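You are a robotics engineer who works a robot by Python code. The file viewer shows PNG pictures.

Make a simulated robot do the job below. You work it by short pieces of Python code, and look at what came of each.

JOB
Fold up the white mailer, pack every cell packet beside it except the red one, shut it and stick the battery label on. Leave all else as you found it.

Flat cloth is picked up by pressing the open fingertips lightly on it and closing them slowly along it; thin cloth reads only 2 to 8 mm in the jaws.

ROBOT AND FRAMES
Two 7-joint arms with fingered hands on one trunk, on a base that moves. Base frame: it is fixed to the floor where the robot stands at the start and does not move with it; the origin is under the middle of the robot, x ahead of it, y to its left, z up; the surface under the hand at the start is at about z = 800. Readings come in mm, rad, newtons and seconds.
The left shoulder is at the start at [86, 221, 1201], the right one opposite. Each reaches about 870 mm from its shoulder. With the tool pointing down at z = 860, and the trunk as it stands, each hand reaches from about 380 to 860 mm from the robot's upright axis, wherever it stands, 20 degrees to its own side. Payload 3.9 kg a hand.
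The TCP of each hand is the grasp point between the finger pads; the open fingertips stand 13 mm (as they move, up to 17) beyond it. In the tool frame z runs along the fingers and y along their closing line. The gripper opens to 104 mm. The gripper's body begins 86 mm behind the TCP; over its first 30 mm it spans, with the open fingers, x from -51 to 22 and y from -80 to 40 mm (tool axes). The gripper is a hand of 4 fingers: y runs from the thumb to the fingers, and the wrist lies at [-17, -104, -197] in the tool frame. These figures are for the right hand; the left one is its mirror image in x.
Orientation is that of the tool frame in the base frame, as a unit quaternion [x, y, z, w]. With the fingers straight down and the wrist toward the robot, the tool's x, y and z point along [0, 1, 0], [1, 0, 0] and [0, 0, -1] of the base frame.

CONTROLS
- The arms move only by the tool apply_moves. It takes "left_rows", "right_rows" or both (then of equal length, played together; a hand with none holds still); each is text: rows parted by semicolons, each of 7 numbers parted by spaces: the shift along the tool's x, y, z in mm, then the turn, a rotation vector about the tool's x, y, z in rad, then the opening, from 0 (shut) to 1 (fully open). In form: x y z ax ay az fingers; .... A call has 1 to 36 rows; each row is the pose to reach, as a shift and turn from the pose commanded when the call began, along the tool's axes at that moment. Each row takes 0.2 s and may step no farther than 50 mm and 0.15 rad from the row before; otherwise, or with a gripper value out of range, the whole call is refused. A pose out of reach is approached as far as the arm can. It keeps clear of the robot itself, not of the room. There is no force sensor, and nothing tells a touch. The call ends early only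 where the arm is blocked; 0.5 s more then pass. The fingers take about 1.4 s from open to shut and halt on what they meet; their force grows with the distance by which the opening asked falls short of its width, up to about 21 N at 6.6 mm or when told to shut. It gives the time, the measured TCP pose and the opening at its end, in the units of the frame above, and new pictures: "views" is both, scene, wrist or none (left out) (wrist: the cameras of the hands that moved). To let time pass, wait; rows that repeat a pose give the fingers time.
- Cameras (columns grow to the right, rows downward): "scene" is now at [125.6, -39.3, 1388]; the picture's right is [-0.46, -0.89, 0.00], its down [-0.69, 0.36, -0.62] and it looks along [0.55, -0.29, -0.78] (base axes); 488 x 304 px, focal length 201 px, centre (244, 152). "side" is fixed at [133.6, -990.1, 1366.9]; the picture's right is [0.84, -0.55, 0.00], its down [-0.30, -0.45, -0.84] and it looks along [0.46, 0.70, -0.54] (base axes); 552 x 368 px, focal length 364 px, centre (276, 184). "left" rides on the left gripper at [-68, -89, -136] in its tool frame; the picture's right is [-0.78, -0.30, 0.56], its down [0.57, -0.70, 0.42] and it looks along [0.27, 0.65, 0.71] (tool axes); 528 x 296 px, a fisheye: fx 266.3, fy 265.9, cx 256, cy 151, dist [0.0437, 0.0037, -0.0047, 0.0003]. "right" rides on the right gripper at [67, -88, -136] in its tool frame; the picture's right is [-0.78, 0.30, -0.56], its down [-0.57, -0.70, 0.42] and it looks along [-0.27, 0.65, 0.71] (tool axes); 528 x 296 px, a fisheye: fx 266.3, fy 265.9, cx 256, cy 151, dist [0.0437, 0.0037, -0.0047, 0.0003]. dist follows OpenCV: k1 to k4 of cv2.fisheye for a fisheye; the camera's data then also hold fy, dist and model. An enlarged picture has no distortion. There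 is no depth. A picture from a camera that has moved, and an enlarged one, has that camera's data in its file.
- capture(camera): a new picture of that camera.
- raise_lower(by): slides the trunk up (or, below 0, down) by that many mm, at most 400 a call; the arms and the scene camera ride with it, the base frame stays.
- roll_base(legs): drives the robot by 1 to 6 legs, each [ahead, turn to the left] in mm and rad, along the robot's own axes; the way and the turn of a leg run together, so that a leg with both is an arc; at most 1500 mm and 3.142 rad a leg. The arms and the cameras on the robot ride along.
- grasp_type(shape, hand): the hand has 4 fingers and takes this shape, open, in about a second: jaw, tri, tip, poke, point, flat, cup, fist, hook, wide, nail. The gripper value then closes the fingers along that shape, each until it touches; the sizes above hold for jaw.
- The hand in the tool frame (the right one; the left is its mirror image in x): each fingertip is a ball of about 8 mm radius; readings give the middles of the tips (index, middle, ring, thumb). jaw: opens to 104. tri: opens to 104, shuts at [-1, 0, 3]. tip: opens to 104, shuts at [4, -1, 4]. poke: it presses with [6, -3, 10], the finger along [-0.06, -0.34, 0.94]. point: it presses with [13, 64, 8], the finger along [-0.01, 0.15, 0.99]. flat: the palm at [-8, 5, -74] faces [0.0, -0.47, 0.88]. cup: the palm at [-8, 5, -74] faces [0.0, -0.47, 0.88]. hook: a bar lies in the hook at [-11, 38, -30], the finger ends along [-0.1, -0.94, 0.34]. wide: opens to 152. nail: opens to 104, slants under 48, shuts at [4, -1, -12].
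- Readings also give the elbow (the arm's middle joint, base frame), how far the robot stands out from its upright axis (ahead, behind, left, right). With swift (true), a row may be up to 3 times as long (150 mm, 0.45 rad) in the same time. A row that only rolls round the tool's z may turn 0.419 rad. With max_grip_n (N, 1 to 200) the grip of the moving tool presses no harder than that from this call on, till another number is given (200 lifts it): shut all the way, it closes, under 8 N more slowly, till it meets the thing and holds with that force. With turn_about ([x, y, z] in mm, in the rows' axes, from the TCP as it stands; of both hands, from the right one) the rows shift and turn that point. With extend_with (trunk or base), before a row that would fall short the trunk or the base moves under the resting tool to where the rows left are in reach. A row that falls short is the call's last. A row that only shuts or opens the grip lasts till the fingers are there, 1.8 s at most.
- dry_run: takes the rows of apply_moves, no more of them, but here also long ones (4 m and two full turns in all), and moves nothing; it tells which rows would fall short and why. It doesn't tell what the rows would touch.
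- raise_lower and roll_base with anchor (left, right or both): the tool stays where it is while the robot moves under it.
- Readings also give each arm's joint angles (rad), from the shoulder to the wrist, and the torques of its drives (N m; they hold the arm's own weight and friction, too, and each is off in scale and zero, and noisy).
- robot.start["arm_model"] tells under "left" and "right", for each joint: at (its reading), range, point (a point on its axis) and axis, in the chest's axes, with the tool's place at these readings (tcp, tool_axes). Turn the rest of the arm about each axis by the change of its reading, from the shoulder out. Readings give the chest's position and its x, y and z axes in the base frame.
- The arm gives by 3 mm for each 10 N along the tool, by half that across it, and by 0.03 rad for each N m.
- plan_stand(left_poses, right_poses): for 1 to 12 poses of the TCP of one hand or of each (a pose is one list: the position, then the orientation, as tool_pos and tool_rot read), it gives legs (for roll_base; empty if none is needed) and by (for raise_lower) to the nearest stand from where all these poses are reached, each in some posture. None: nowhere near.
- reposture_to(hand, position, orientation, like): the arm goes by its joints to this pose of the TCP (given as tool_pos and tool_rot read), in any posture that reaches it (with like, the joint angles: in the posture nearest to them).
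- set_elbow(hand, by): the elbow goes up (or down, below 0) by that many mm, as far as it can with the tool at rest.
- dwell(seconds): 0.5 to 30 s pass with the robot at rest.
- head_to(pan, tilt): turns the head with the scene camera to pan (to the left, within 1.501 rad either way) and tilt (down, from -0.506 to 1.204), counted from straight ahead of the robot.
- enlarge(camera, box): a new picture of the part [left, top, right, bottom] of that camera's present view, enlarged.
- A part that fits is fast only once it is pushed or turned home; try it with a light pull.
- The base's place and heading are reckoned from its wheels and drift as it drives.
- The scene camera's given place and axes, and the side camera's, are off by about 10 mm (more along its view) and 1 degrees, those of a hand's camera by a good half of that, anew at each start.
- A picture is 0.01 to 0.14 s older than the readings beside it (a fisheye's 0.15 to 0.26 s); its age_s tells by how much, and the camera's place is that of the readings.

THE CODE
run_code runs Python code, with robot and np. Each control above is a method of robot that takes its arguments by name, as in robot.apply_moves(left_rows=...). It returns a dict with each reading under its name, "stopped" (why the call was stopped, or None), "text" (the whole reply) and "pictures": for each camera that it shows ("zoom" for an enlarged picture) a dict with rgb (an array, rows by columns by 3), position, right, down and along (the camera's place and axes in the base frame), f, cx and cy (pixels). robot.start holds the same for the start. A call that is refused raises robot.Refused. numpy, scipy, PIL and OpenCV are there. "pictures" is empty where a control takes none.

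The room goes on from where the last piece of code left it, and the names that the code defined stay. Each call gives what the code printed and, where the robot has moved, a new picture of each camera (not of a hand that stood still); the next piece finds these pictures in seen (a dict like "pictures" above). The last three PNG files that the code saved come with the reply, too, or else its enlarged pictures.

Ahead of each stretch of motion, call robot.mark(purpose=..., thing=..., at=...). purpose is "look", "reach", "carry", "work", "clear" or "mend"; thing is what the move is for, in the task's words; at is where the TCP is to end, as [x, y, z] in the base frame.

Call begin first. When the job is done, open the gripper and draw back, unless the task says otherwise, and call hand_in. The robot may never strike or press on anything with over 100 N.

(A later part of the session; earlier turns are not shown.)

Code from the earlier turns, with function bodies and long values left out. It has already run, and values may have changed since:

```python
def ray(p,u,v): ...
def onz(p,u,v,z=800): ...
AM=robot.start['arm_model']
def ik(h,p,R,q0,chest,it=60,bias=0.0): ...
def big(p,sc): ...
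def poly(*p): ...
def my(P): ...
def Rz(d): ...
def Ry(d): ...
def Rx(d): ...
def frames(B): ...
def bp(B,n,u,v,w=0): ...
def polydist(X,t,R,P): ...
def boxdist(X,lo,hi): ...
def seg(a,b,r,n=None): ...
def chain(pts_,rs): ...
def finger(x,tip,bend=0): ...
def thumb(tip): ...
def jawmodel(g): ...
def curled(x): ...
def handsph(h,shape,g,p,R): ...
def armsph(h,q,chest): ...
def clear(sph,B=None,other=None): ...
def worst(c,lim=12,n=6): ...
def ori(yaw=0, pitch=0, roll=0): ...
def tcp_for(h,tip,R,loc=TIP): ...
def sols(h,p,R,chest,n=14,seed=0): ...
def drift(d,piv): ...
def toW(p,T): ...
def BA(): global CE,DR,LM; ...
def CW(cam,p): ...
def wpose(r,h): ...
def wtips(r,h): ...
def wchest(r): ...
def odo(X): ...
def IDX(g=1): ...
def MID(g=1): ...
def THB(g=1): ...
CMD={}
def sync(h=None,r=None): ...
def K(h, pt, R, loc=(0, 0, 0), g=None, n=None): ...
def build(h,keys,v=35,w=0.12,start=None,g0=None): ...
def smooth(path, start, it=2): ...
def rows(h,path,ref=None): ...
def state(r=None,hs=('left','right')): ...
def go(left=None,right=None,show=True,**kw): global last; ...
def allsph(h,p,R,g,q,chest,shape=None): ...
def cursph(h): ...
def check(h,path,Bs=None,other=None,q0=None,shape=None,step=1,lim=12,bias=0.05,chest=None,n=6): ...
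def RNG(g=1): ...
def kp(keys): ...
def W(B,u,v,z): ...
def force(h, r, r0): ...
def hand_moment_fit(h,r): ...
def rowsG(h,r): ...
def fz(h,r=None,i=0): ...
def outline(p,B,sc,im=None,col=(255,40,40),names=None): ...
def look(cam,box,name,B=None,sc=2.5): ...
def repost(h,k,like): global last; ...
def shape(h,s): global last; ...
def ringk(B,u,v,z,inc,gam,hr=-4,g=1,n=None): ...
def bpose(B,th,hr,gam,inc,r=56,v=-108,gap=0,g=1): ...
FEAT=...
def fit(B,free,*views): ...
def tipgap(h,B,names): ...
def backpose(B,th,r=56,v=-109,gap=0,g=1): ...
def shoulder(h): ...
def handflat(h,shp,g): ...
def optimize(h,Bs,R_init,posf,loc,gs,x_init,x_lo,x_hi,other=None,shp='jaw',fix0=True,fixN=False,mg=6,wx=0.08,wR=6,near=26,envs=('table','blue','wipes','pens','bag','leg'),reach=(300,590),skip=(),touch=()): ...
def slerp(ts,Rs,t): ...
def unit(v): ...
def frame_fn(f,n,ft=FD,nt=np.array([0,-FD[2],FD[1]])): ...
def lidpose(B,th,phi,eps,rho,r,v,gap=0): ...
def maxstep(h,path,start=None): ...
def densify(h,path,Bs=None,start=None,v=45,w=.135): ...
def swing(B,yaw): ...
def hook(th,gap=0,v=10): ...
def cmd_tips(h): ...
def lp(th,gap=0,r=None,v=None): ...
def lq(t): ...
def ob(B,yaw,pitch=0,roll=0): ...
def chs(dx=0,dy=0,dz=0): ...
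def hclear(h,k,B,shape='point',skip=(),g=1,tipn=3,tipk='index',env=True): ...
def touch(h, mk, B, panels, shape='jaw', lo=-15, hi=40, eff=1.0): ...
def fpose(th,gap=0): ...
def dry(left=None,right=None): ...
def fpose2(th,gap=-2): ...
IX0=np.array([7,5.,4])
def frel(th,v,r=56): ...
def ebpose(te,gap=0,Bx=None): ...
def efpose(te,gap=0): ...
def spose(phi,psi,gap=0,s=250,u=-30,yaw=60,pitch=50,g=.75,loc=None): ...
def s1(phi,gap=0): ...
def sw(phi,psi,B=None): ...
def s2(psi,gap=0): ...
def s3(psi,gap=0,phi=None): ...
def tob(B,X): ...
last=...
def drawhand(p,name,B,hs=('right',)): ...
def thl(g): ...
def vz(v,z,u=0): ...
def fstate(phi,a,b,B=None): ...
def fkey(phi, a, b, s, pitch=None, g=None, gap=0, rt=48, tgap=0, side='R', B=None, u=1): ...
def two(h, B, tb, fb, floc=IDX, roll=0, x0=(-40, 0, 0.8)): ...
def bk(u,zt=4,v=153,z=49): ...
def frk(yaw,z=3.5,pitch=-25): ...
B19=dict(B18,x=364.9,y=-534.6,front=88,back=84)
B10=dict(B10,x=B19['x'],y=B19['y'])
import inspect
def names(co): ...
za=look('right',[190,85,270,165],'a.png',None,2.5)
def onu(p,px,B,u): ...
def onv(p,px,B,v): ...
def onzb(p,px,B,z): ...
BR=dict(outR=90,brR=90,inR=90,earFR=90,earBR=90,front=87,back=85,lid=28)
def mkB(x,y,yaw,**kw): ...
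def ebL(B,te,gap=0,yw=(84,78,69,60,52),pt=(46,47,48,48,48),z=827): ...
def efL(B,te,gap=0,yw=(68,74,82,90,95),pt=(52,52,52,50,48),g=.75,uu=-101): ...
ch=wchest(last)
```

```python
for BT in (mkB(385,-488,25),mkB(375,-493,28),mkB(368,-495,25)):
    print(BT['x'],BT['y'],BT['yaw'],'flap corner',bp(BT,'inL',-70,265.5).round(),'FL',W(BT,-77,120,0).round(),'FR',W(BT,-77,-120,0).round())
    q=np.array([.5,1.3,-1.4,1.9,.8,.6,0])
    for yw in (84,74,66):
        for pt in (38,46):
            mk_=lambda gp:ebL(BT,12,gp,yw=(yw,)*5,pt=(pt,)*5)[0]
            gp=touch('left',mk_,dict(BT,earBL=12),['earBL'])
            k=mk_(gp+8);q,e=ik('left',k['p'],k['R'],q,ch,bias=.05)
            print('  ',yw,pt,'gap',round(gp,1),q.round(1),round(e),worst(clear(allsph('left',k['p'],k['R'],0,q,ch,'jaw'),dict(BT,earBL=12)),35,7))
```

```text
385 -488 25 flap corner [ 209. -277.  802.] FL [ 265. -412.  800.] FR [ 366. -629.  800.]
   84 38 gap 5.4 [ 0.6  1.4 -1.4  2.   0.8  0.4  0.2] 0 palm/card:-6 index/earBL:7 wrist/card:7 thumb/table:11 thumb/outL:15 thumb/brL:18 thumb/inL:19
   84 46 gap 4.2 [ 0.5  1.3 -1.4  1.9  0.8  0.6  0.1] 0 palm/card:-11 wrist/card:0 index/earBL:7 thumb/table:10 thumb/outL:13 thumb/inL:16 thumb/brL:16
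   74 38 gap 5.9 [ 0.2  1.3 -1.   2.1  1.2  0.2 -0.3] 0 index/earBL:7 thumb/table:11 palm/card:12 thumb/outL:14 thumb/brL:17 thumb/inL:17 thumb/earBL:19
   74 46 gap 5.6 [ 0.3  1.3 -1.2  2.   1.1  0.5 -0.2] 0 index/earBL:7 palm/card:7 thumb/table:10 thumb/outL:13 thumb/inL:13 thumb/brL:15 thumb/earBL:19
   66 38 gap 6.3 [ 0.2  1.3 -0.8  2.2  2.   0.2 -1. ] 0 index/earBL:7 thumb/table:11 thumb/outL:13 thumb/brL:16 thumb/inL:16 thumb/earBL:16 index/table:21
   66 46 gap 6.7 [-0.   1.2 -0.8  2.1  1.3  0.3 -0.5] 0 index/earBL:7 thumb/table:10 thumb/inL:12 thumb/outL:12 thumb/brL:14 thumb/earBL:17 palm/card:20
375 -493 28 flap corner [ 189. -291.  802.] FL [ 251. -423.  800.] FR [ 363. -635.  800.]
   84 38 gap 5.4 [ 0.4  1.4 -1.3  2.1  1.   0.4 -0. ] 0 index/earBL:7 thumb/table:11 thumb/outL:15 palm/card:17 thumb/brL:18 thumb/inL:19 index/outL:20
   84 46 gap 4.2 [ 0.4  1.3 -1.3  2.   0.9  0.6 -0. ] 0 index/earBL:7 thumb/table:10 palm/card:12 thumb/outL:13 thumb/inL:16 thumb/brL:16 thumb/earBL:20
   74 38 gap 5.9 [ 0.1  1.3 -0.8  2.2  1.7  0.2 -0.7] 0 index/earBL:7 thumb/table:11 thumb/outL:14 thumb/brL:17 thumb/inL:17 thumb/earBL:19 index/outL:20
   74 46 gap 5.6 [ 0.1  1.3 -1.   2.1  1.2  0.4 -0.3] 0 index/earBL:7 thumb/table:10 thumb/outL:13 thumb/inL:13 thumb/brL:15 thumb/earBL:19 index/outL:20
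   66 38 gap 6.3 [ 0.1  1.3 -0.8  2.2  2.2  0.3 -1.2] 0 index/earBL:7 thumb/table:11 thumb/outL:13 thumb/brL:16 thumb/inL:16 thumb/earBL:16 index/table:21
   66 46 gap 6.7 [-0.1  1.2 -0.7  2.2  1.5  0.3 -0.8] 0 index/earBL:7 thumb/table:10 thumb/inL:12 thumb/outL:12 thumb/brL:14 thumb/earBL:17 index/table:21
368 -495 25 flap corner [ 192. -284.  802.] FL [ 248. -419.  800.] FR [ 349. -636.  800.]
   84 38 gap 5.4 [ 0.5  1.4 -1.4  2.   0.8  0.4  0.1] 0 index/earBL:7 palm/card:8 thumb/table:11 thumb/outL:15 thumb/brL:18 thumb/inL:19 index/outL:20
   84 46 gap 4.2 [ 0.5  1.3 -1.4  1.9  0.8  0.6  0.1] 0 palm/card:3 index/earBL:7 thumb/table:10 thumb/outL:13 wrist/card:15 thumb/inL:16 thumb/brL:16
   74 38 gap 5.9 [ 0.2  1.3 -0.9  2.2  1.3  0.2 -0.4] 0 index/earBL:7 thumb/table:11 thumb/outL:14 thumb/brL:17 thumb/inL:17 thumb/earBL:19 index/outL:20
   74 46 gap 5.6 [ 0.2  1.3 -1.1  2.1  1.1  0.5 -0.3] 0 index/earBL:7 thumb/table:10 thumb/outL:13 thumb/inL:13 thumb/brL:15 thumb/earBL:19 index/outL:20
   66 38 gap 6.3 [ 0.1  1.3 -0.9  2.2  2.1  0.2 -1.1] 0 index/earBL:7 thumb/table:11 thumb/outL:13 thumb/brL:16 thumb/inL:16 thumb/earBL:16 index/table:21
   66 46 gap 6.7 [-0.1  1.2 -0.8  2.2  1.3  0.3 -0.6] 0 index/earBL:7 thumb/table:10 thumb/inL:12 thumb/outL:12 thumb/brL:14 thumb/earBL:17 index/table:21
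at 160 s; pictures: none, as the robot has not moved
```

```python
BT=mkB(380,-491,27)
def fl(B,phi,a,b): return dict(B,outL=phi,brL=a,inL=b)
def spL(B,phi,a=0,b=0,gap=0,s=250,u=-35,yaw=60,pitch=50,g=.75):
    Bx=fl(B,phi,a,b)
    return K('left',bp(Bx,'inL',u,s,-(9+gap)),ob(B,-yaw,pitch),THB(g),g=g,n=1),Bx
def fkL(B,phi,a,b,s,pitch=None,g=None,gap=0,rt=48,tgap=0,u=-10):
    Bx=fl(B,phi,a,b);f=bp(Bx,'inL',u,s,-(9+gap));fb=tob(Bx,f)
    if pitch is None:
        tb=tob(Bx,bp(Bx,'outL',u,118.3+rt,-(9+tgap)));d=np.array([tb[1]-fb[1],fb[2]-tb[2]]);pitch=np.degrees(np.arctan2(d[1],d[0]));g=max(0,(np.linalg.norm(d)-16.5)/102.8)
    return K('left',f,ob(B,-90,pitch),MID(g),g=g,n=1),Bx,round(float(pitch)),round(float(g),2),fb.round().tolist()
BE=dict(BT,earBL=90,earFL=90,lid=8)
for dz,dx in ((0,0),(80,0),(0,-80)):
    ch=wchest(last);ch=(ch[0]+[dx,0,dz],ch[1]);print('----',dx,dz)
    q=np.array([.2,1.3,-1.1,2.1,1.1,.5,-.3])
    ks=[('eb',ebL(BT,te,yw=(74,74,69,60,52))) for te in (12,90,135)]+[('ef',efL(dict(BT,earBL=70),te)) for te in (0,45,135)]+[('sp',spL(BE,ph)) for ph in (0,45,90)]+[('fk',fkL(BE,*a)[:2]) for a in ((45,45,0,245,32,.7),(90,45,0,245),(90,90,0,245),(90,90,40,245),(90,90,70,245))]
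    for nm,(k,Bx) in ks:
        q,e=ik('left',k['p'],k['R'],q,ch,bias=.05)
        print(nm,k['p'].round(),q.round(1),round(e),worst(clear(allsph('left',k['p'],k['R'],k['g'],q,ch,'jaw'),Bx),25,5))
```

```text
---- 0 0
eb [ 371. -297.  826.] [ 0.2  1.3 -1.   2.1  1.2  0.4 -0.4] 0 index/earBL:-7 thumb/earBL:5 thumb/outL:7 thumb/brL:9 thumb/inL:10
eb [ 344. -361.  826.] [-0.1  1.1 -0.8  2.2  1.7  0.3 -1. ] 0 index/earBL:-3 mid/earBL:4 thumb/outL:6 thumb/table:9 thumb/earBL:11
eb [ 370. -396.  826.] [ 0.1  0.9 -0.9  2.2  2.1  0.5 -1.5] 0 ring/earBL:-9 mid/earBL:-7 index/earBL:-3 palm/earFL:3 ring/back:5
ef [ 248. -397.  864.] [-0.3  1.1 -0.9  2.5  1.5  0.4 -1.2] 0 thumb/earFL:-2 thumb/outL:16 index/front:18 index/earFL:21 thumb/brL:24
ef [ 287. -389.  867.] [-0.2  1.1 -0.8  2.4  1.5  0.3 -0.9] 0 thumb/earFL:-2 thumb/outL:16 thumb/table:19
ef [ 328. -458.  866.] [ 0.3  1.1 -1.2  2.2  1.4  0.2 -0.6] 0 thumb/earFL:-2 thumb/base:17 thumb/table:20
sp [ 260. -300.  829.] [-0.3  1.3 -1.   2.4  1.4  0.7 -0.9] 0 thumb/inL:-10 thumb/table:22
sp [ 274. -329.  925.] [-0.8  0.6 -0.5  2.5 -0.   0.   0.1] 0 thumb/inL:-1
sp [ 316. -409.  970.] [-0.5  0.4 -0.7  2.5 -0.2 -0.3  0.2] 0 thumb/inL:-2
fk [ 263. -307.  887.] [-0.3  1.5 -0.6  2.4  0.2  0.2  0.5] 0 index/inL:-1 mid/inL:-1 ring/inL:1
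fk [ 312. -403.  886.] [-0.1  1.  -0.9  2.1  0.2  0.5  0.4] 0 index/inL:-1 mid/inL:-1 thumb/outL:0 ring/inL:3 thumb/earFL:4
fk [ 317. -415.  869.] [ 0.4  1.2 -1.1  2.3  0.2 -0.2  0.6] 0 index/inL:-1 mid/inL:-1 thumb/outL:-1 ring/inL:3 thumb/earFL:3
fk [ 317. -414.  852.] [ 1.   1.1 -1.5  2.3  0.7 -0.7  0.6] 0 thumb/outL:-1 index/inL:-1 mid/inL:-1 ring/inL:2 thumb/earFL:2
fk [ 314. -407.  843.] [ 1.2  0.9 -1.5  2.2  1.1 -1.1  0.5] 0 thumb/outL:-4 thumb/brL:-4 mid/inL:-1 index/inL:-1 thumb/earFL:2
---- 0 80
eb [ 371. -297.  826.] [ 0.2  1.1 -1.2  1.8  1.   0.6 -0.3] 0 index/earBL:-7 thumb/earBL:5 thumb/outL:7 thumb/brL:9 thumb/inL:10
eb [ 344. -361.  826.] [ 0.   0.9 -1.   1.9  1.2  0.4 -0.7] 0 index/earBL:-3 mid/earBL:4 thumb/outL:6 thumb/table:9 thumb/earBL:11
eb [ 370. -396.  826.] [-0.1  0.7 -0.8  1.9  1.5  0.3 -1.1] 0 ring/earBL:-9 mid/earBL:-7 index/earBL:-3 palm/earFL:3 ring/back:5
ef [ 248. -397.  864.] [-0.3  0.9 -1.   2.2  1.1  0.5 -0.8] 0 thumb/earFL:-2 thumb/outL:16 index/front:18 index/earFL:21 thumb/brL:24
ef [ 287. -389.  867.] [-0.1  1.  -1.1  2.1  1.1  0.5 -0.6] 0 thumb/earFL:-2 thumb/outL:16 thumb/table:19
ef [ 328. -458.  866.] [ 0.3  0.9 -1.3  1.9  0.9  0.4 -0.3] 0 thumb/earFL:-2 thumb/base:17 thumb/table:20
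sp [ 260. -300.  829.] [-0.3  1.1 -1.   2.1  1.1  0.7 -0.7] 0 thumb/inL:-10 thumb/table:22
sp [ 274. -329.  925.] [-0.5  1.1 -0.7  2.4  1.5  0.5 -1. ] 0 thumb/inL:-1
sp [ 316. -409.  970.] [-0.1  1.  -0.8  2.5  2.3  0.5 -1.7] 0 thumb/inL:-2
fk [ 263. -307.  887.] [-0.3  1.3 -0.5  2.3  2.1 -0.3 -1.4] 0 index/inL:-1 mid/inL:-1 ring/inL:1
fk [ 312. -403.  886.] [-0.3  0.5 -0.3  1.9  2.2 -0.8 -1.8] 0 index/inL:-1 mid/inL:-1 thumb/outL:0 ring/inL:3 thumb/earFL:4
fk [ 317. -415.  869.] [-0.1  0.7 -0.7  2.2  0.9 -0.5 -0.5] 0 index/inL:-1 mid/inL:-1 thumb/outL:-1 ring/inL:3 thumb/earFL:3
fk [ 317. -414.  852.] [ 0.1  0.6 -0.8  2.1  0.6 -1.1 -0.1] 0 thumb/outL:-1 index/inL:-1 mid/inL:-1 ring/inL:2 thumb/earFL:2
fk [ 314. -407.  843.] [ 0.4  0.4 -0.9  1.9  0.6 -1.6  0. ] 0 thumb/outL:-4 thumb/brL:-4 mid/inL:-1 index/inL:-1 thumb/earFL:2
---- -80 0
eb [ 371. -297.  826.] [ 0.4  1.2 -1.1  1.9  1.1  0.4 -0.2] 0 index/earBL:-7 thumb/earBL:5 thumb/outL:7 thumb/brL:9 thumb/inL:10
eb [ 344. -361.  826.] [ 0.1  0.9 -0.7  2.   1.8  0.1 -1.1] 0 index/earBL:-3 mid/earBL:4 thumb/outL:6 thumb/table:9 thumb/earBL:11
eb [ 370. -396.  826.] [ 0.3  0.9 -1.   2.   2.2  0.4 -1.4] 0 ring/earBL:-9 mid/earBL:-7 index/earBL:-3 palm/earFL:3 ring/back:5
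ef [ 248. -397.  864.] [ 0.   1.1 -0.9  2.4  1.8  0.4 -1.2] 0 thumb/earFL:-2 thumb/outL:16 index/front:18 index/earFL:21 thumb/brL:24
ef [ 287. -389.  867.] [ 0.1  1.1 -0.9  2.2  1.6  0.3 -0.9] 0 thumb/earFL:-2 thumb/outL:16 thumb/table:19
ef [ 328. -458.  866.] [ 0.7  1.  -1.4  2.   1.3  0.3 -0.3] 0 thumb/earFL:-2 thumb/base:17 thumb/table:20
sp [ 260. -300.  829.] [ 0.   1.3 -1.   2.3  1.6  0.6 -0.9] 0 thumb/inL:-10 thumb/table:22
sp [ 274. -329.  925.] [-0.2  1.3 -0.5  2.5  2.3  0.4 -1.4] 0 thumb/inL:-1
sp [ 316. -409.  970.] [ 0.4  1.2 -0.8  2.4  2.7  0.6 -1.7] 0 thumb/inL:-2
fk [ 263. -307.  887.] [ 0.2  1.5 -0.7  2.3  2.5 -0.2 -1.3] 0 index/inL:-1 mid/inL:-1 ring/inL:1
fk [ 312. -403.  886.] [-0.   0.7 -0.4  1.9  2.3 -0.6 -1.6] 0 index/inL:-1 mid/inL:-1 thumb/outL:0 ring/inL:3 thumb/earFL:4
fk [ 317. -415.  869.] [ 1.4  1.2 -1.8  2.1  2.5  0.2 -1.1] 0 index/inL:-1 mid/inL:-1 thumb/outL:-1 ring/inL:3 thumb/earFL:3
fk [ 317. -414.  852.] [ 2.1  0.6 -2.4  2.   2.7  0.1 -0.5] 0 thumb/outL:-1 index/inL:-1 mid/inL:-1 ring/inL:2 thumb/earFL:2
fk [ 314. -407.  843.] [ 2.2  0.3 -2.4  1.8  2.5 -0.3 -0.1] 0 thumb/outL:-4 thumb/brL:-4 mid/inL:-1 index/inL:-1 thumb/earFL:2
at 160 s; pictures: none, as the robot has not moved
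```

```python
B22=dict(B19,**BR);B22['earBL']=12
ch0_=wchest(last)
pl,Rl=wpose(last,'left')
for dz in (20,50,80,110):
    ch=(ch0_[0]+[0,0,dz],ch0_[1])
    print(dz,worst(clear(allsph('left',pl+[0,0,dz],Rl,.82,last['left_joint angles'],ch,'jaw'),B22,cursph('right')),25))
ch=(ch0_[0]+[0,0,110],ch0_[1])
q=np.array(last['right_joint angles'])
for s_ in (0,.5,1):
    Bi=mkB(364.9+15.1*s_,-534.6+43.6*s_,-3.6+30.6*s_)
    k=K('right',W(Bi,-19.6,-113.4,33.5),ob(Bi,90,1),g=0.05)
    q,e=ik('right',k['p'],k['R'],q,ch,bias=.05);print(s_,q.round(2),round(e,1),worst(clear(allsph('right',k['p'],k['R'],.05,q,ch,'jaw')),60))
for nm,k in (('top',K('right',W(BT,-15,-111,82),ob(BT,90,0),MID(.4),g=.4)),('hold',K('right',W(BT,3,-30,14),ob(BT,90,0),g=.4)),('hook',K('right',W(BT,-10,40,11),ob(BT,85,18),THB(.7),g=.7))):
    q,e=ik('right',k['p'],k['R'],q,ch,bias=.05)
    print(' R',nm,q.round(1),round(e),worst(clear(allsph('right',k['p'],k['R'],k['g'],q,ch,'jaw'),dict(BT,earBL=90,earFL=90)),25))
q=np.array([.2,1.1,-1.2,1.8,1.,.6,-.3])
ks=[('eb',ebL(BT,te,yw=(74,74,69,60,52))) for te in (12,90,135)]+[('ef',efL(dict(BT,earBL=70),te)) for te in (0,45,135)]+[('sp',spL(BE,ph)) for ph in (0,45,90)]
for nm,(k,Bx) in ks:
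    q,e=ik('left',k['p'],k['R'],q,ch,bias=.05)
    print(nm,k['p'].round(),q.round(1),round(e),worst(clear(allsph('left',k['p'],k['R'],k['g'],q,ch,'jaw')),45,5))
```

```text
20 thumb/front:4 thumb/earFL:5 wrist/tuck:8 index/front:9 index/base:20 mid/base:20
50 index/front:10 wrist/tuck:15 palm/tuck:22 thumb/front:24
80 palm/tuck:16 wrist/tuck:18 index/front:19
110 palm/tuck:17 ring/tuck:22 palm/lid:23 ring/lid:24
0 [ 0.2   1.02 -0.66  1.87  1.51 -0.98 -1.09] 0.0 index/table:21 mid/table:22 ring/table:26 thumb/table:30 index/leg:51 mid/leg:52
0.5 [ 0.42  0.88 -0.75  1.64  1.6  -1.19 -1.34] 0.0 index/table:21 mid/table:21 thumb/table:23 ring/table:25 index/leg:48 mid/leg:54
1 [ 0.64  0.71 -0.84  1.35  1.64 -1.36 -1.58] 0.0 index/table:21 mid/table:21 thumb/table:22 ring/table:25
 R top [ 0.7  0.8 -0.8  1.5  1.7 -1.4 -1.5] 0 index/brR:-1 mid/brR:-1 index/inR:-1 mid/inR:-1 index/outR:2 mid/outR:2
 R hold [ 0.7  0.6 -1.   1.4  1.6 -1.2 -1.4] 0 wrist/tuck:-46 fore/tuck:-41 wrist/dustR:-31 wrist/lid:-25 palm/lid:-17 palm/dustR:-15
 R hook [ 0.5  0.5 -0.9  1.5  1.7 -1.2 -1.4] 0 fore/tuck:-26 wrist/tuck:-23 wrist/lid:-13 wrist/dustR:-6 ring/earBL:-6 mid/earBL:-5
eb [ 371. -297.  826.] [ 0.2  1.  -1.3  1.7  1.   0.6 -0.2] 0 thumb/table:10 index/table:21 mid/table:21 ring/table:24 palm/card:30
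eb [ 344. -361.  826.] [ 0.   0.9 -1.1  1.8  1.1  0.5 -0.6] 0 thumb/table:9 index/table:21 mid/table:21 ring/table:24 palm/table:36
eb [ 370. -396.  826.] [-0.1  0.6 -0.9  1.8  1.3  0.4 -0.9] 0 thumb/table:9 index/table:21 mid/table:21 ring/table:24 palm/table:35
ef [ 248. -397.  864.] [-0.2  0.9 -1.1  2.1  1.1  0.6 -0.8] 0 thumb/table:39
ef [ 287. -389.  867.] [-0.   1.  -1.1  2.   1.   0.5 -0.6] 0 thumb/table:19
ef [ 328. -458.  866.] [ 0.4  0.9 -1.4  1.8  0.9  0.5 -0.3] 0 thumb/table:20
sp [ 260. -300.  829.] [-0.3  1.  -1.   2.   1.1  0.7 -0.6] 0 thumb/table:22
sp [ 274. -329.  925.] [-0.4  1.1 -0.8  2.3  1.4  0.5 -0.9] 0 
sp [ 316. -409.  970.] [-0.2  0.9 -0.7  2.4  2.1  0.4 -1.7] 0
at 160 s; pictures: none, as the robot has not moved
```

```python
k=K('right',W(B19,-19.6,-114,33.5),ob(B10,90,1),g=0,n=2)
robot.mark(purpose='clear',thing='left hand off the mailer floor',at=odo(wpose(last,'left')[0]+[0,0,103]))
go(right=build('right',[k]))
last=robot.raise_lower(by=110,anchor='right')
print([l for l in last['text'].split('\n') if ':' not in l or l.split(':')[0] not in last])
CMD['left']=(CMD['left'][0]+[0,0,110],CMD['left'][1])
state()
```

```text
right tcp [ 339.1 -646.5  835.9] err [0.9 0.7 2.4] rot err [-0.2 -0.2 -0.3] w 10.8 q [ 0.2   1.21 -0.49  2.12  1.63 -1.07 -0.91] el [43.5, -915.5, 1089.3] 
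   tips [[332.3, -634.9, 832.2], [350.7, -635.0, 833.8], [371.0, -636.0, 836.9], [339.9, -656.0, 835.1]] loc [[7.6, 11.0, 3.8], [-10.8, 12.2, 2.3], [-31.1, 12.6, -0.7], [-1.4, -9.5, 0.7]] tau [6.85, 6.48, 6.03, 4.78, 0.07, 0.93, 0.05]
chest z 1193.6 clock 160.8 stopped None
[]
left tcp [ 296.3 -456.2  937.6] err [-3.2 -0.4 -0.5] rot err [-0.4 -0.1  0.2] w 84.5 q [ 0.78  0.6  -1.2   2.08  0.85 -1.47  0.38] el [212.7, -98.9, 1141.2] 
   tips [[305.1, -499.7, 913.5], [325.0, -490.6, 913.2], [346.3, -483.1, 916.1], [276.2, -412.9, 956.3]] loc [[-10.6, 49.3, 4.0], [11.3, 49.6, 4.1], [33.8, 50.5, 0.5], [0.3, -51.1, 2.8]] tau [12.19, -1.71, 7.3, 6.13, -0.73, 0.27, 0.21]
right tcp [ 339.9 -644.7  836. ] err [1.7 2.5 2.5] rot err [-0.1 -0.2 -0.2] w 10.7 q [ 0.2   1.03 -0.66  1.88  1.51 -0.98 -1.08] el [48.3, -890.9, 1147.7] 
   tips [[333.0, -633.1, 832.4], [351.6, -633.9, 833.4], [371.7, -634.2, 837.0], [340.7, -654.2, 835.2]] loc [[7.6, 11.0, 3.8], [-11.0, 11.5, 2.8], [-31.1, 12.6, -0.7], [-1.4, -9.5, 0.7]] tau [6.52, 7.72, 5.89, 4.4, -0.41, 0.35, 0.03]
chest z 1304.2 clock 163.0 stopped None
at 163 s; pictures: scene, left, side
```

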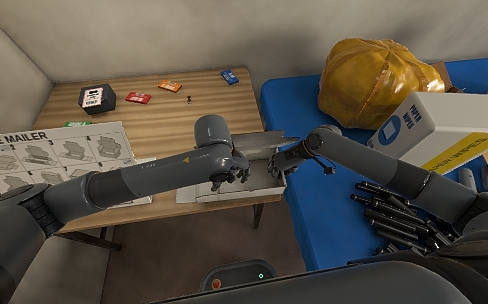

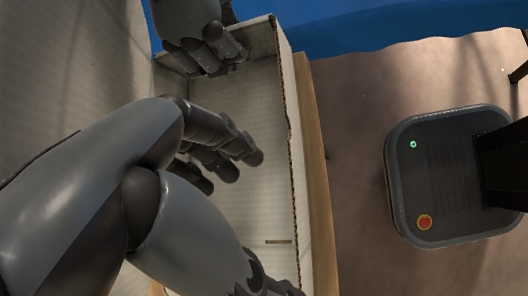

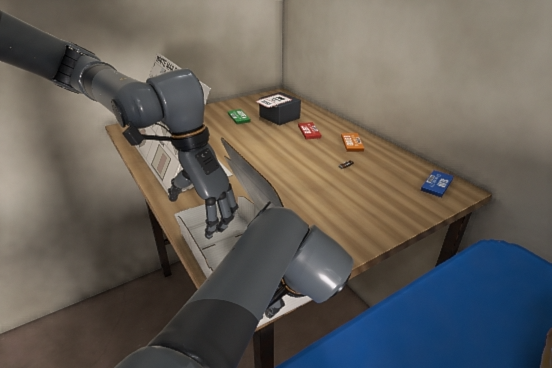

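```python
N=16
ss=[(1-np.cos(np.pi*min(1,(i+1)/12)))/2 for i in range(N)]
Bs_=[mkB(366+14*s_,-533+42*s_,-3.6+30.6*s_,earBL=12) for s_ in ss]
pr,Rr=CMD['right'];loc0=tob(mkB(365,-535,-3.6),pr);print(loc0)
PR=[(W(Bi,-19.6,-114,33.5+1.5*min(1,(i+1)/2)),ob(Bi,90,1),0.) for i,Bi in enumerate(Bs_)]
kA=K('left',[283,-345,930],ori(-57,12),g=.3,n=8)
kB=K('left',W(BT,72,232,45),ob(BT,-74,46),IX0,g=0,n=8)
PL=smooth(build('left',[kA,kB]),CMD['left'],2)
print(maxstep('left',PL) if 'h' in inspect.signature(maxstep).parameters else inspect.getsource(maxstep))
check('left',PL,Bs_,step=2,lim=40)
dry(left=PL,right=PR)
```

```text
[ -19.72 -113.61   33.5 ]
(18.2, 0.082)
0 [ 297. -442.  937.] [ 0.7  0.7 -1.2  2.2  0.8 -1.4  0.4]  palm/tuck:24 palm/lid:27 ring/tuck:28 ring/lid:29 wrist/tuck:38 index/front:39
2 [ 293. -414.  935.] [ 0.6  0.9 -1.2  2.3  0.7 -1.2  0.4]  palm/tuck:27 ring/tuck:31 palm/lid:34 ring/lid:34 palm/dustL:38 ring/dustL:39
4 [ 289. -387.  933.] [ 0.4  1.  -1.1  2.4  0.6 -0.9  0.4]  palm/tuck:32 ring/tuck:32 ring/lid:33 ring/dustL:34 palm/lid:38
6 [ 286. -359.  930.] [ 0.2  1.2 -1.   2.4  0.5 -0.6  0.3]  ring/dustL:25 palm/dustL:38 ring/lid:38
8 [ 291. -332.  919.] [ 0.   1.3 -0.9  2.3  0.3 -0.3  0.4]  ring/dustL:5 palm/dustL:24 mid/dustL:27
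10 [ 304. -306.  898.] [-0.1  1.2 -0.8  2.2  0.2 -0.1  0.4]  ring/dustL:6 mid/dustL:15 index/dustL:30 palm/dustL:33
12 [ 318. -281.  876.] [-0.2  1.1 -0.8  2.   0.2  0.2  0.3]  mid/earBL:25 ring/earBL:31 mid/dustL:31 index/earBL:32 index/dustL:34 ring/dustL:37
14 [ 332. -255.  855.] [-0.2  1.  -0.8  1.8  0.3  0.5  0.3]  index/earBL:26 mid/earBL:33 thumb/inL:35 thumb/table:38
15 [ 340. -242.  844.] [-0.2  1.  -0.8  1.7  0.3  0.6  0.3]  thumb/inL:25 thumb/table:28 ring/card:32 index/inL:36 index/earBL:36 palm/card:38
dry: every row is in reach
at 163 s; pictures: scene, side
```

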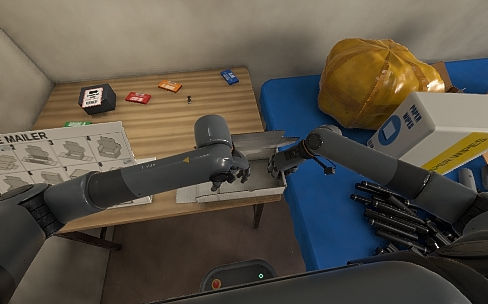

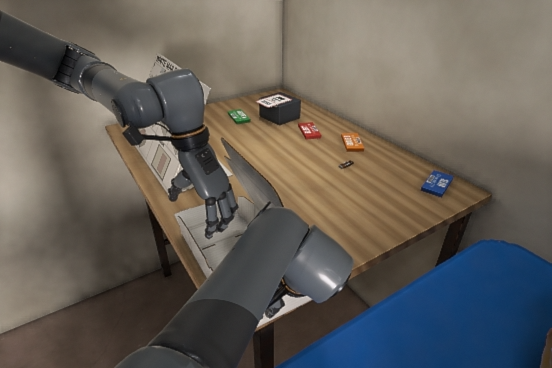

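```python
N=13
ss=[(1-np.cos(np.pi*min(1,(i+1)/12)))/2 for i in range(N)]
Bs_=[mkB(365+15*s_,-535+44*s_,-3.6+30.6*s_,earBL=12) for s_ in ss]
PR=[(W(Bi,-19.7,-113.6,33.5+1.5*min(1,(i+1)/2)),ob(Bi,90,1),0.) for i,Bi in enumerate(Bs_)]
kA=K('left',[268,-315,922],ori(-55,16),g=.25,n=7)
kB=K('left',W(BT,70,228,45),ob(BT,-74,46),IX0,g=0,n=6)
PL=smooth(build('left',[kA,kB]),CMD['left'],2)
print(maxstep('left',PL),maxstep('right',PR))
check('left',PL,Bs_,step=2,lim=30)
if dry(left=PL,right=PR):
    robot.mark(purpose='carry',thing='mailer, so that its left flap overhangs the table edge',at=odo(PR[-1][0]))
    go(left=PL,right=PR)
    look('scene',[150,90,310,230],'a.png',dict(BT,earBL=12),3.2);look('side',[130,130,370,360],'b.png',dict(BT,earBL=12),3)
```

```text
(21.0, 0.105) (11.7, 0.069)
0 [ 295. -436.  936.] [ 0.7  0.7 -1.2  2.2  0.8 -1.4  0.4]  palm/tuck:26 palm/lid:30
2 [ 286. -395.  931.] [ 0.5  1.  -1.1  2.4  0.6 -1.1  0.4]  
4 [ 277. -355.  927.] [ 0.2  1.2 -1.   2.4  0.5 -0.7  0.4]  
6 [ 274. -318.  918.] [-0.1  1.3 -0.9  2.4  0.3 -0.3  0.4]  
8 [ 292. -292.  896.] [-0.2  1.2 -0.8  2.2  0.2  0.   0.4]  
10 [ 316. -269.  870.] [-0.3  1.1 -0.7  1.9  0.2  0.3  0.4]  
12 [ 340. -247.  844.] [-0.2  0.9 -0.7  1.7  0.2  0.6  0.3]  thumb/inL:25 thumb/table:28
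dry: every row is in reach
left tcp [ 336.2 -246.6  844.4] err [-3.4  0.1  0.2] rot err [-0.3  0.1  0.1] w 0.1 q [-0.19  0.99 -0.8   1.7   0.33  0.6   0.23] el [-36.5, 20.9, 1124.9] 
   tips [[335.7, -256.1, 845.5], [348.6, -243.4, 845.3], [359.9, -227.8, 847.3], [334.6, -243.8, 837.4]] loc [[-6.9, 5.3, 4.0], [11.2, 5.0, 3.8], [30.1, 3.9, -0.3], [0.7, -7.2, 2.6]] tau [4.71, 5.32, 4.96, 6.3, -0.34, 1.13, 0.28]
right tcp [ 415.  -598.6  835.2] err [1.  2.6 0.2] rot err [-0.1  0.2 -0.3] w 10.3 q [ 0.63  0.7  -0.81  1.37  1.62 -1.38 -1.56] el [168.1, -808.8, 1133.7] 
   tips [[403.3, -592.1, 831.6], [419.9, -583.8, 832.5], [437.6, -573.9, 836.4], [419.0, -605.8, 834.1]] loc [[7.6, 11.0, 3.8], [-11.0, 11.0, 2.8], [-31.2, 11.9, -1.1], [-0.3, -8.3, 1.0]] tau [12.47, 4.74, 5.85, 4.5, 0.02, 0.07, -0.03]
chest z 1304.1 clock 166.2 stopped None
at 166 s; pictures: scene, right, left, side, a.png, b.png
```

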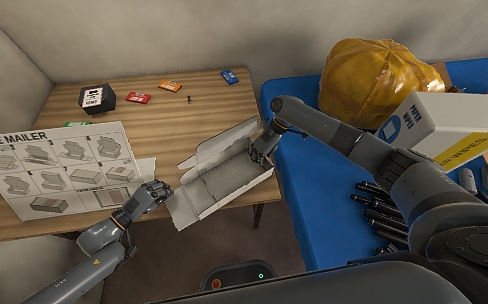

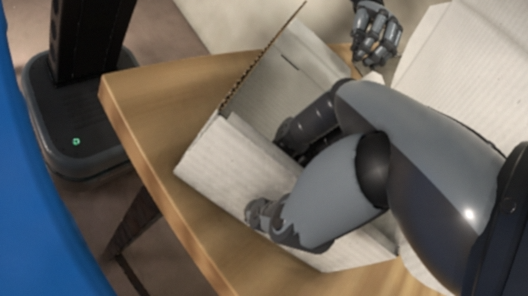

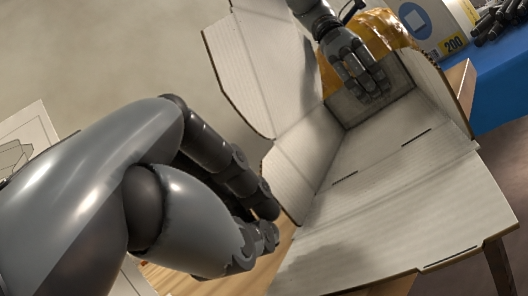

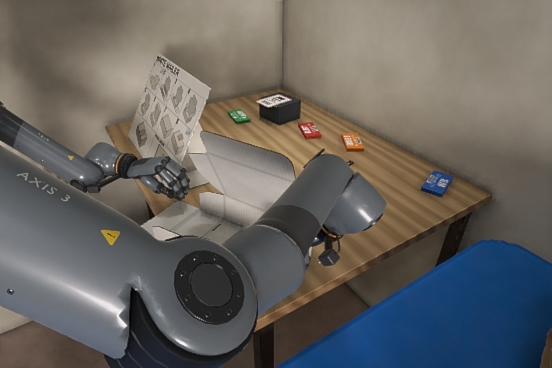

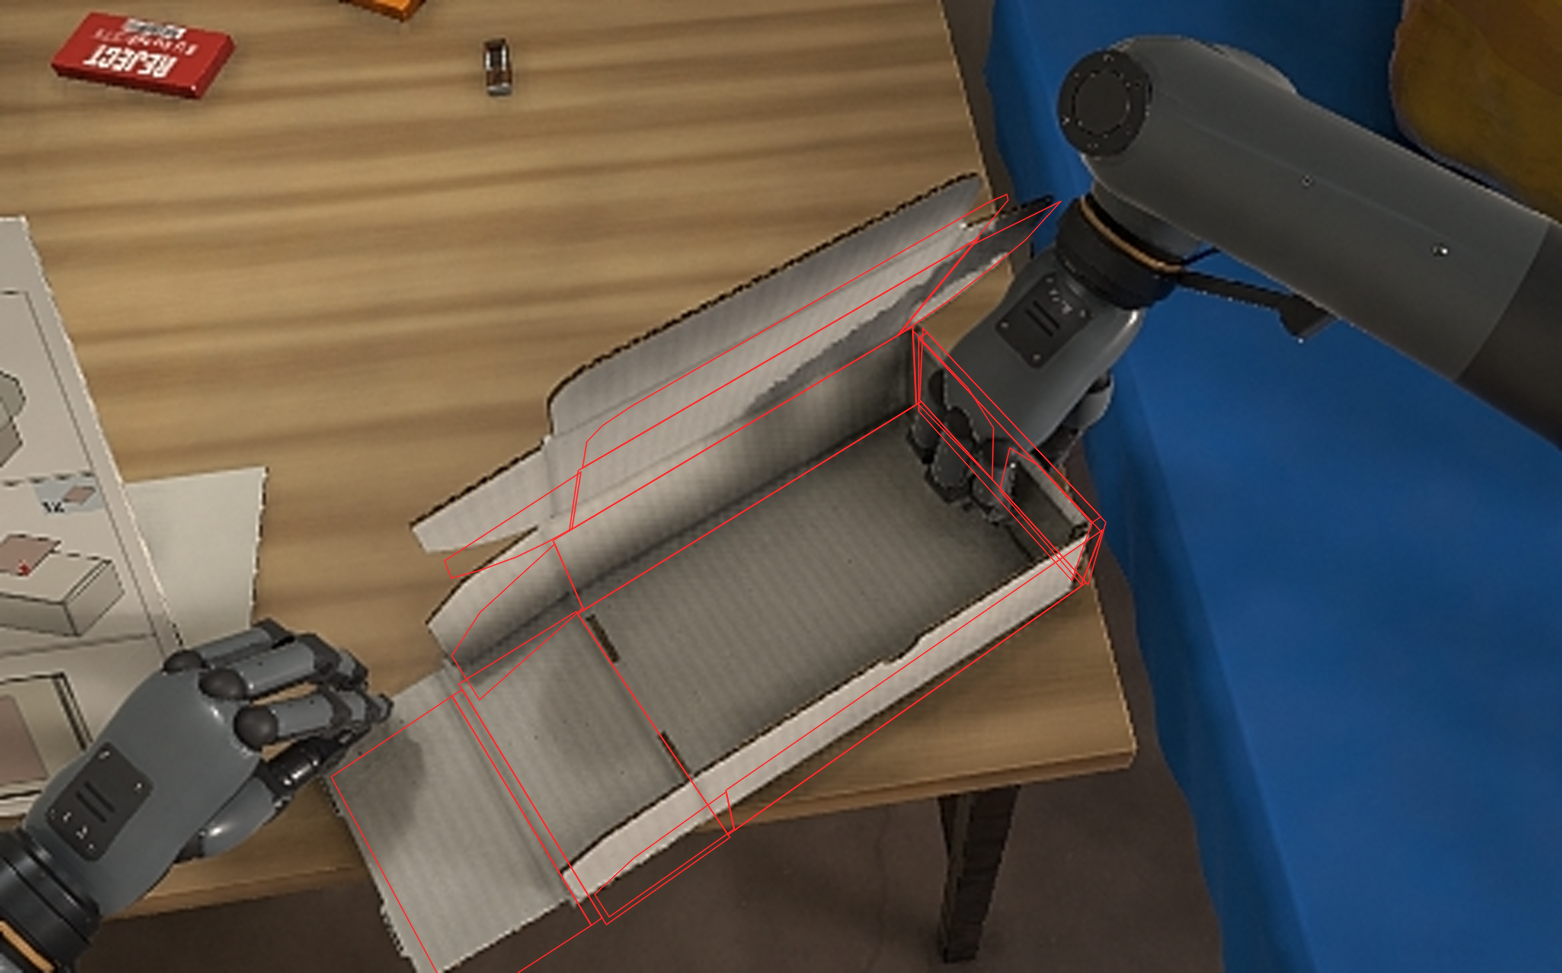

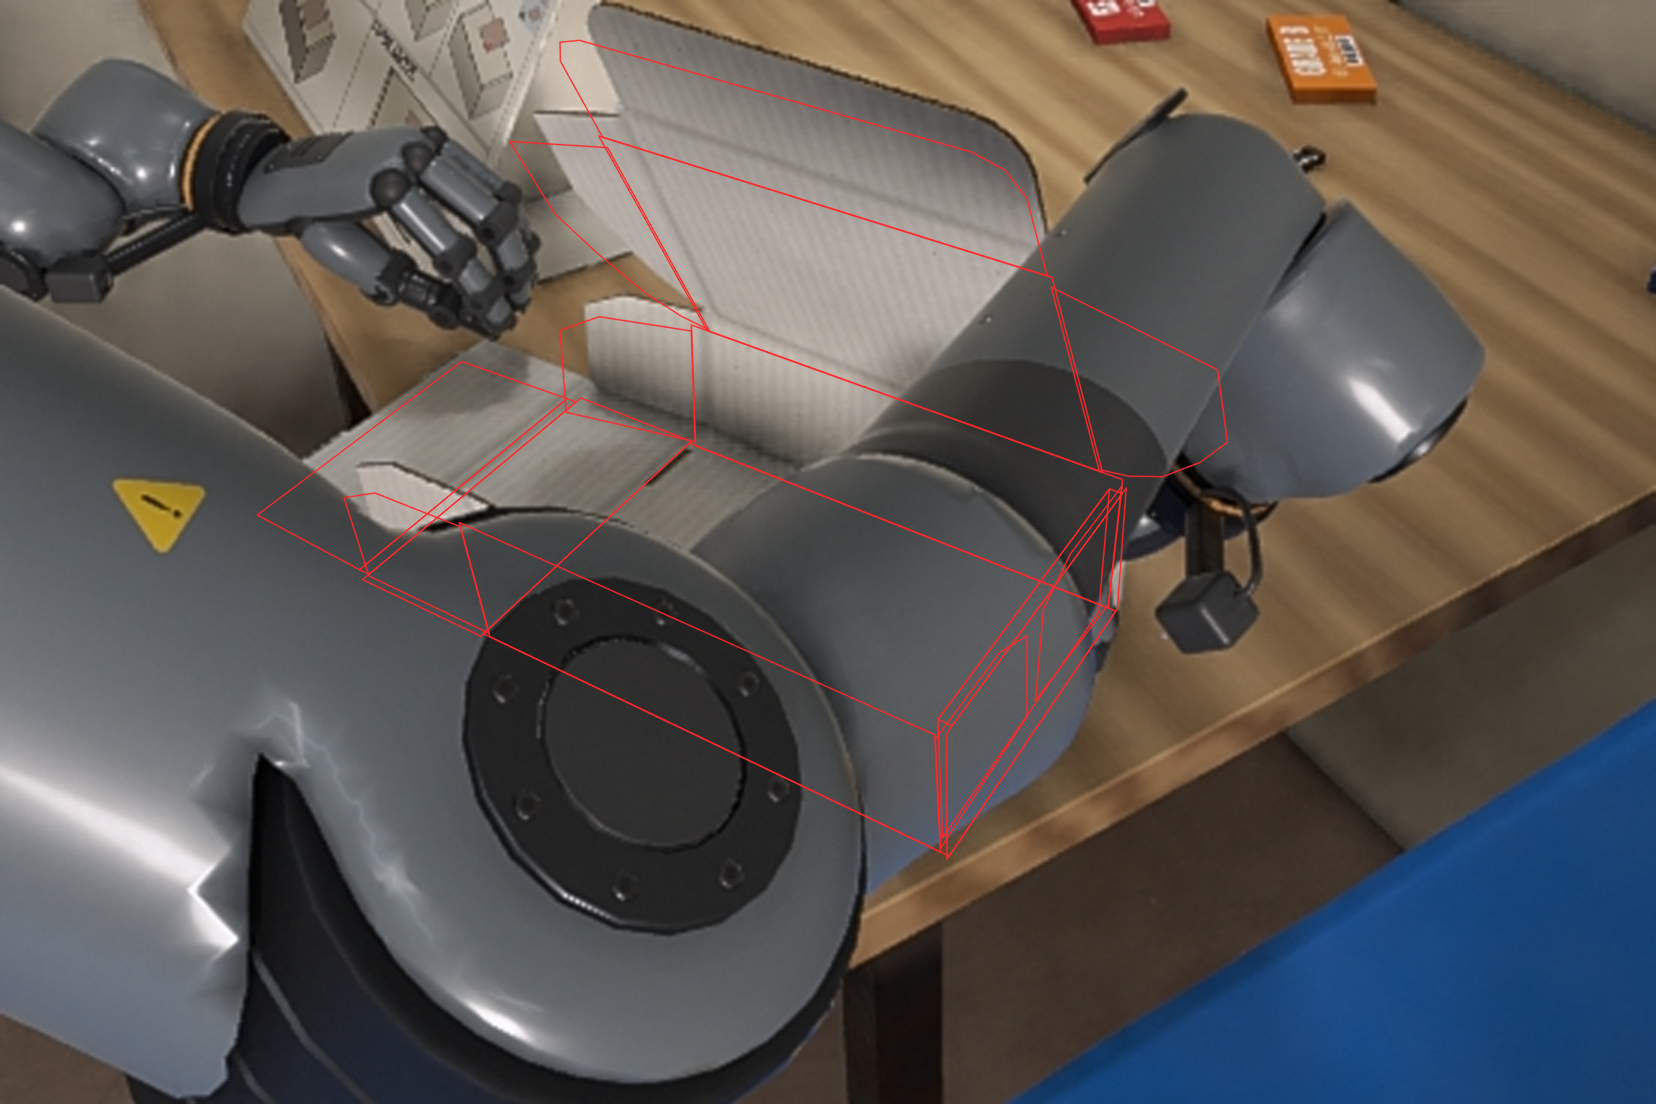

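```python
print({k_:FEAT[k_] for k_ in FEAT if 'L' in k_})
za=look('left',[330,60,430,140],'a.png',None,2.5)
zb=look('left',[240,40,528,296],'b.png',dict(BT,earBL=12),2.8)
zc=look('scene',[150,105,290,245],'c.png',None,3.2)
```

```text
{'slotLF0': ('base', -55.5, 112), 'slotLF1': ('base', -24.5, 112), 'slotLB0': ('base', 24.7, 112), 'slotLB1': ('base', 55.6, 112), 'inLF': ('inL', -70, 265.5), 'inLB': ('inL', 70, 265.5), 'outLF': ('outL', -77, 190), 'outLB': ('outL', 77, 190), 'earBL': ('earBL', 128, 186.5), 'earFL': ('earFL', -128, 186.5), 'earBL2': ('earBL', 140, 164), 'earFL2': ('earFL', -140, 164), 'dustL': ('dustL', 266, 169), 'dustL2': ('dustL', 213, 169), 'lidL': ('lid', 295.5, 107), 'frontL': ('front', -145.5, 116), 'backL': ('back', 146, 116), 'notchL': ('front', -145.5, 10), 'baseFL': ('base', -76.5, 117), 'baseBL': ('base', 76.5, 117), 'tuckL': ('tuck', 354, 97), 'earBLlow': ('earBL', 80, 186.5), 'earFLlow': ('earFL', -80, 186.5)}
at 166 s; pictures: a.png, b.png, c.png
```

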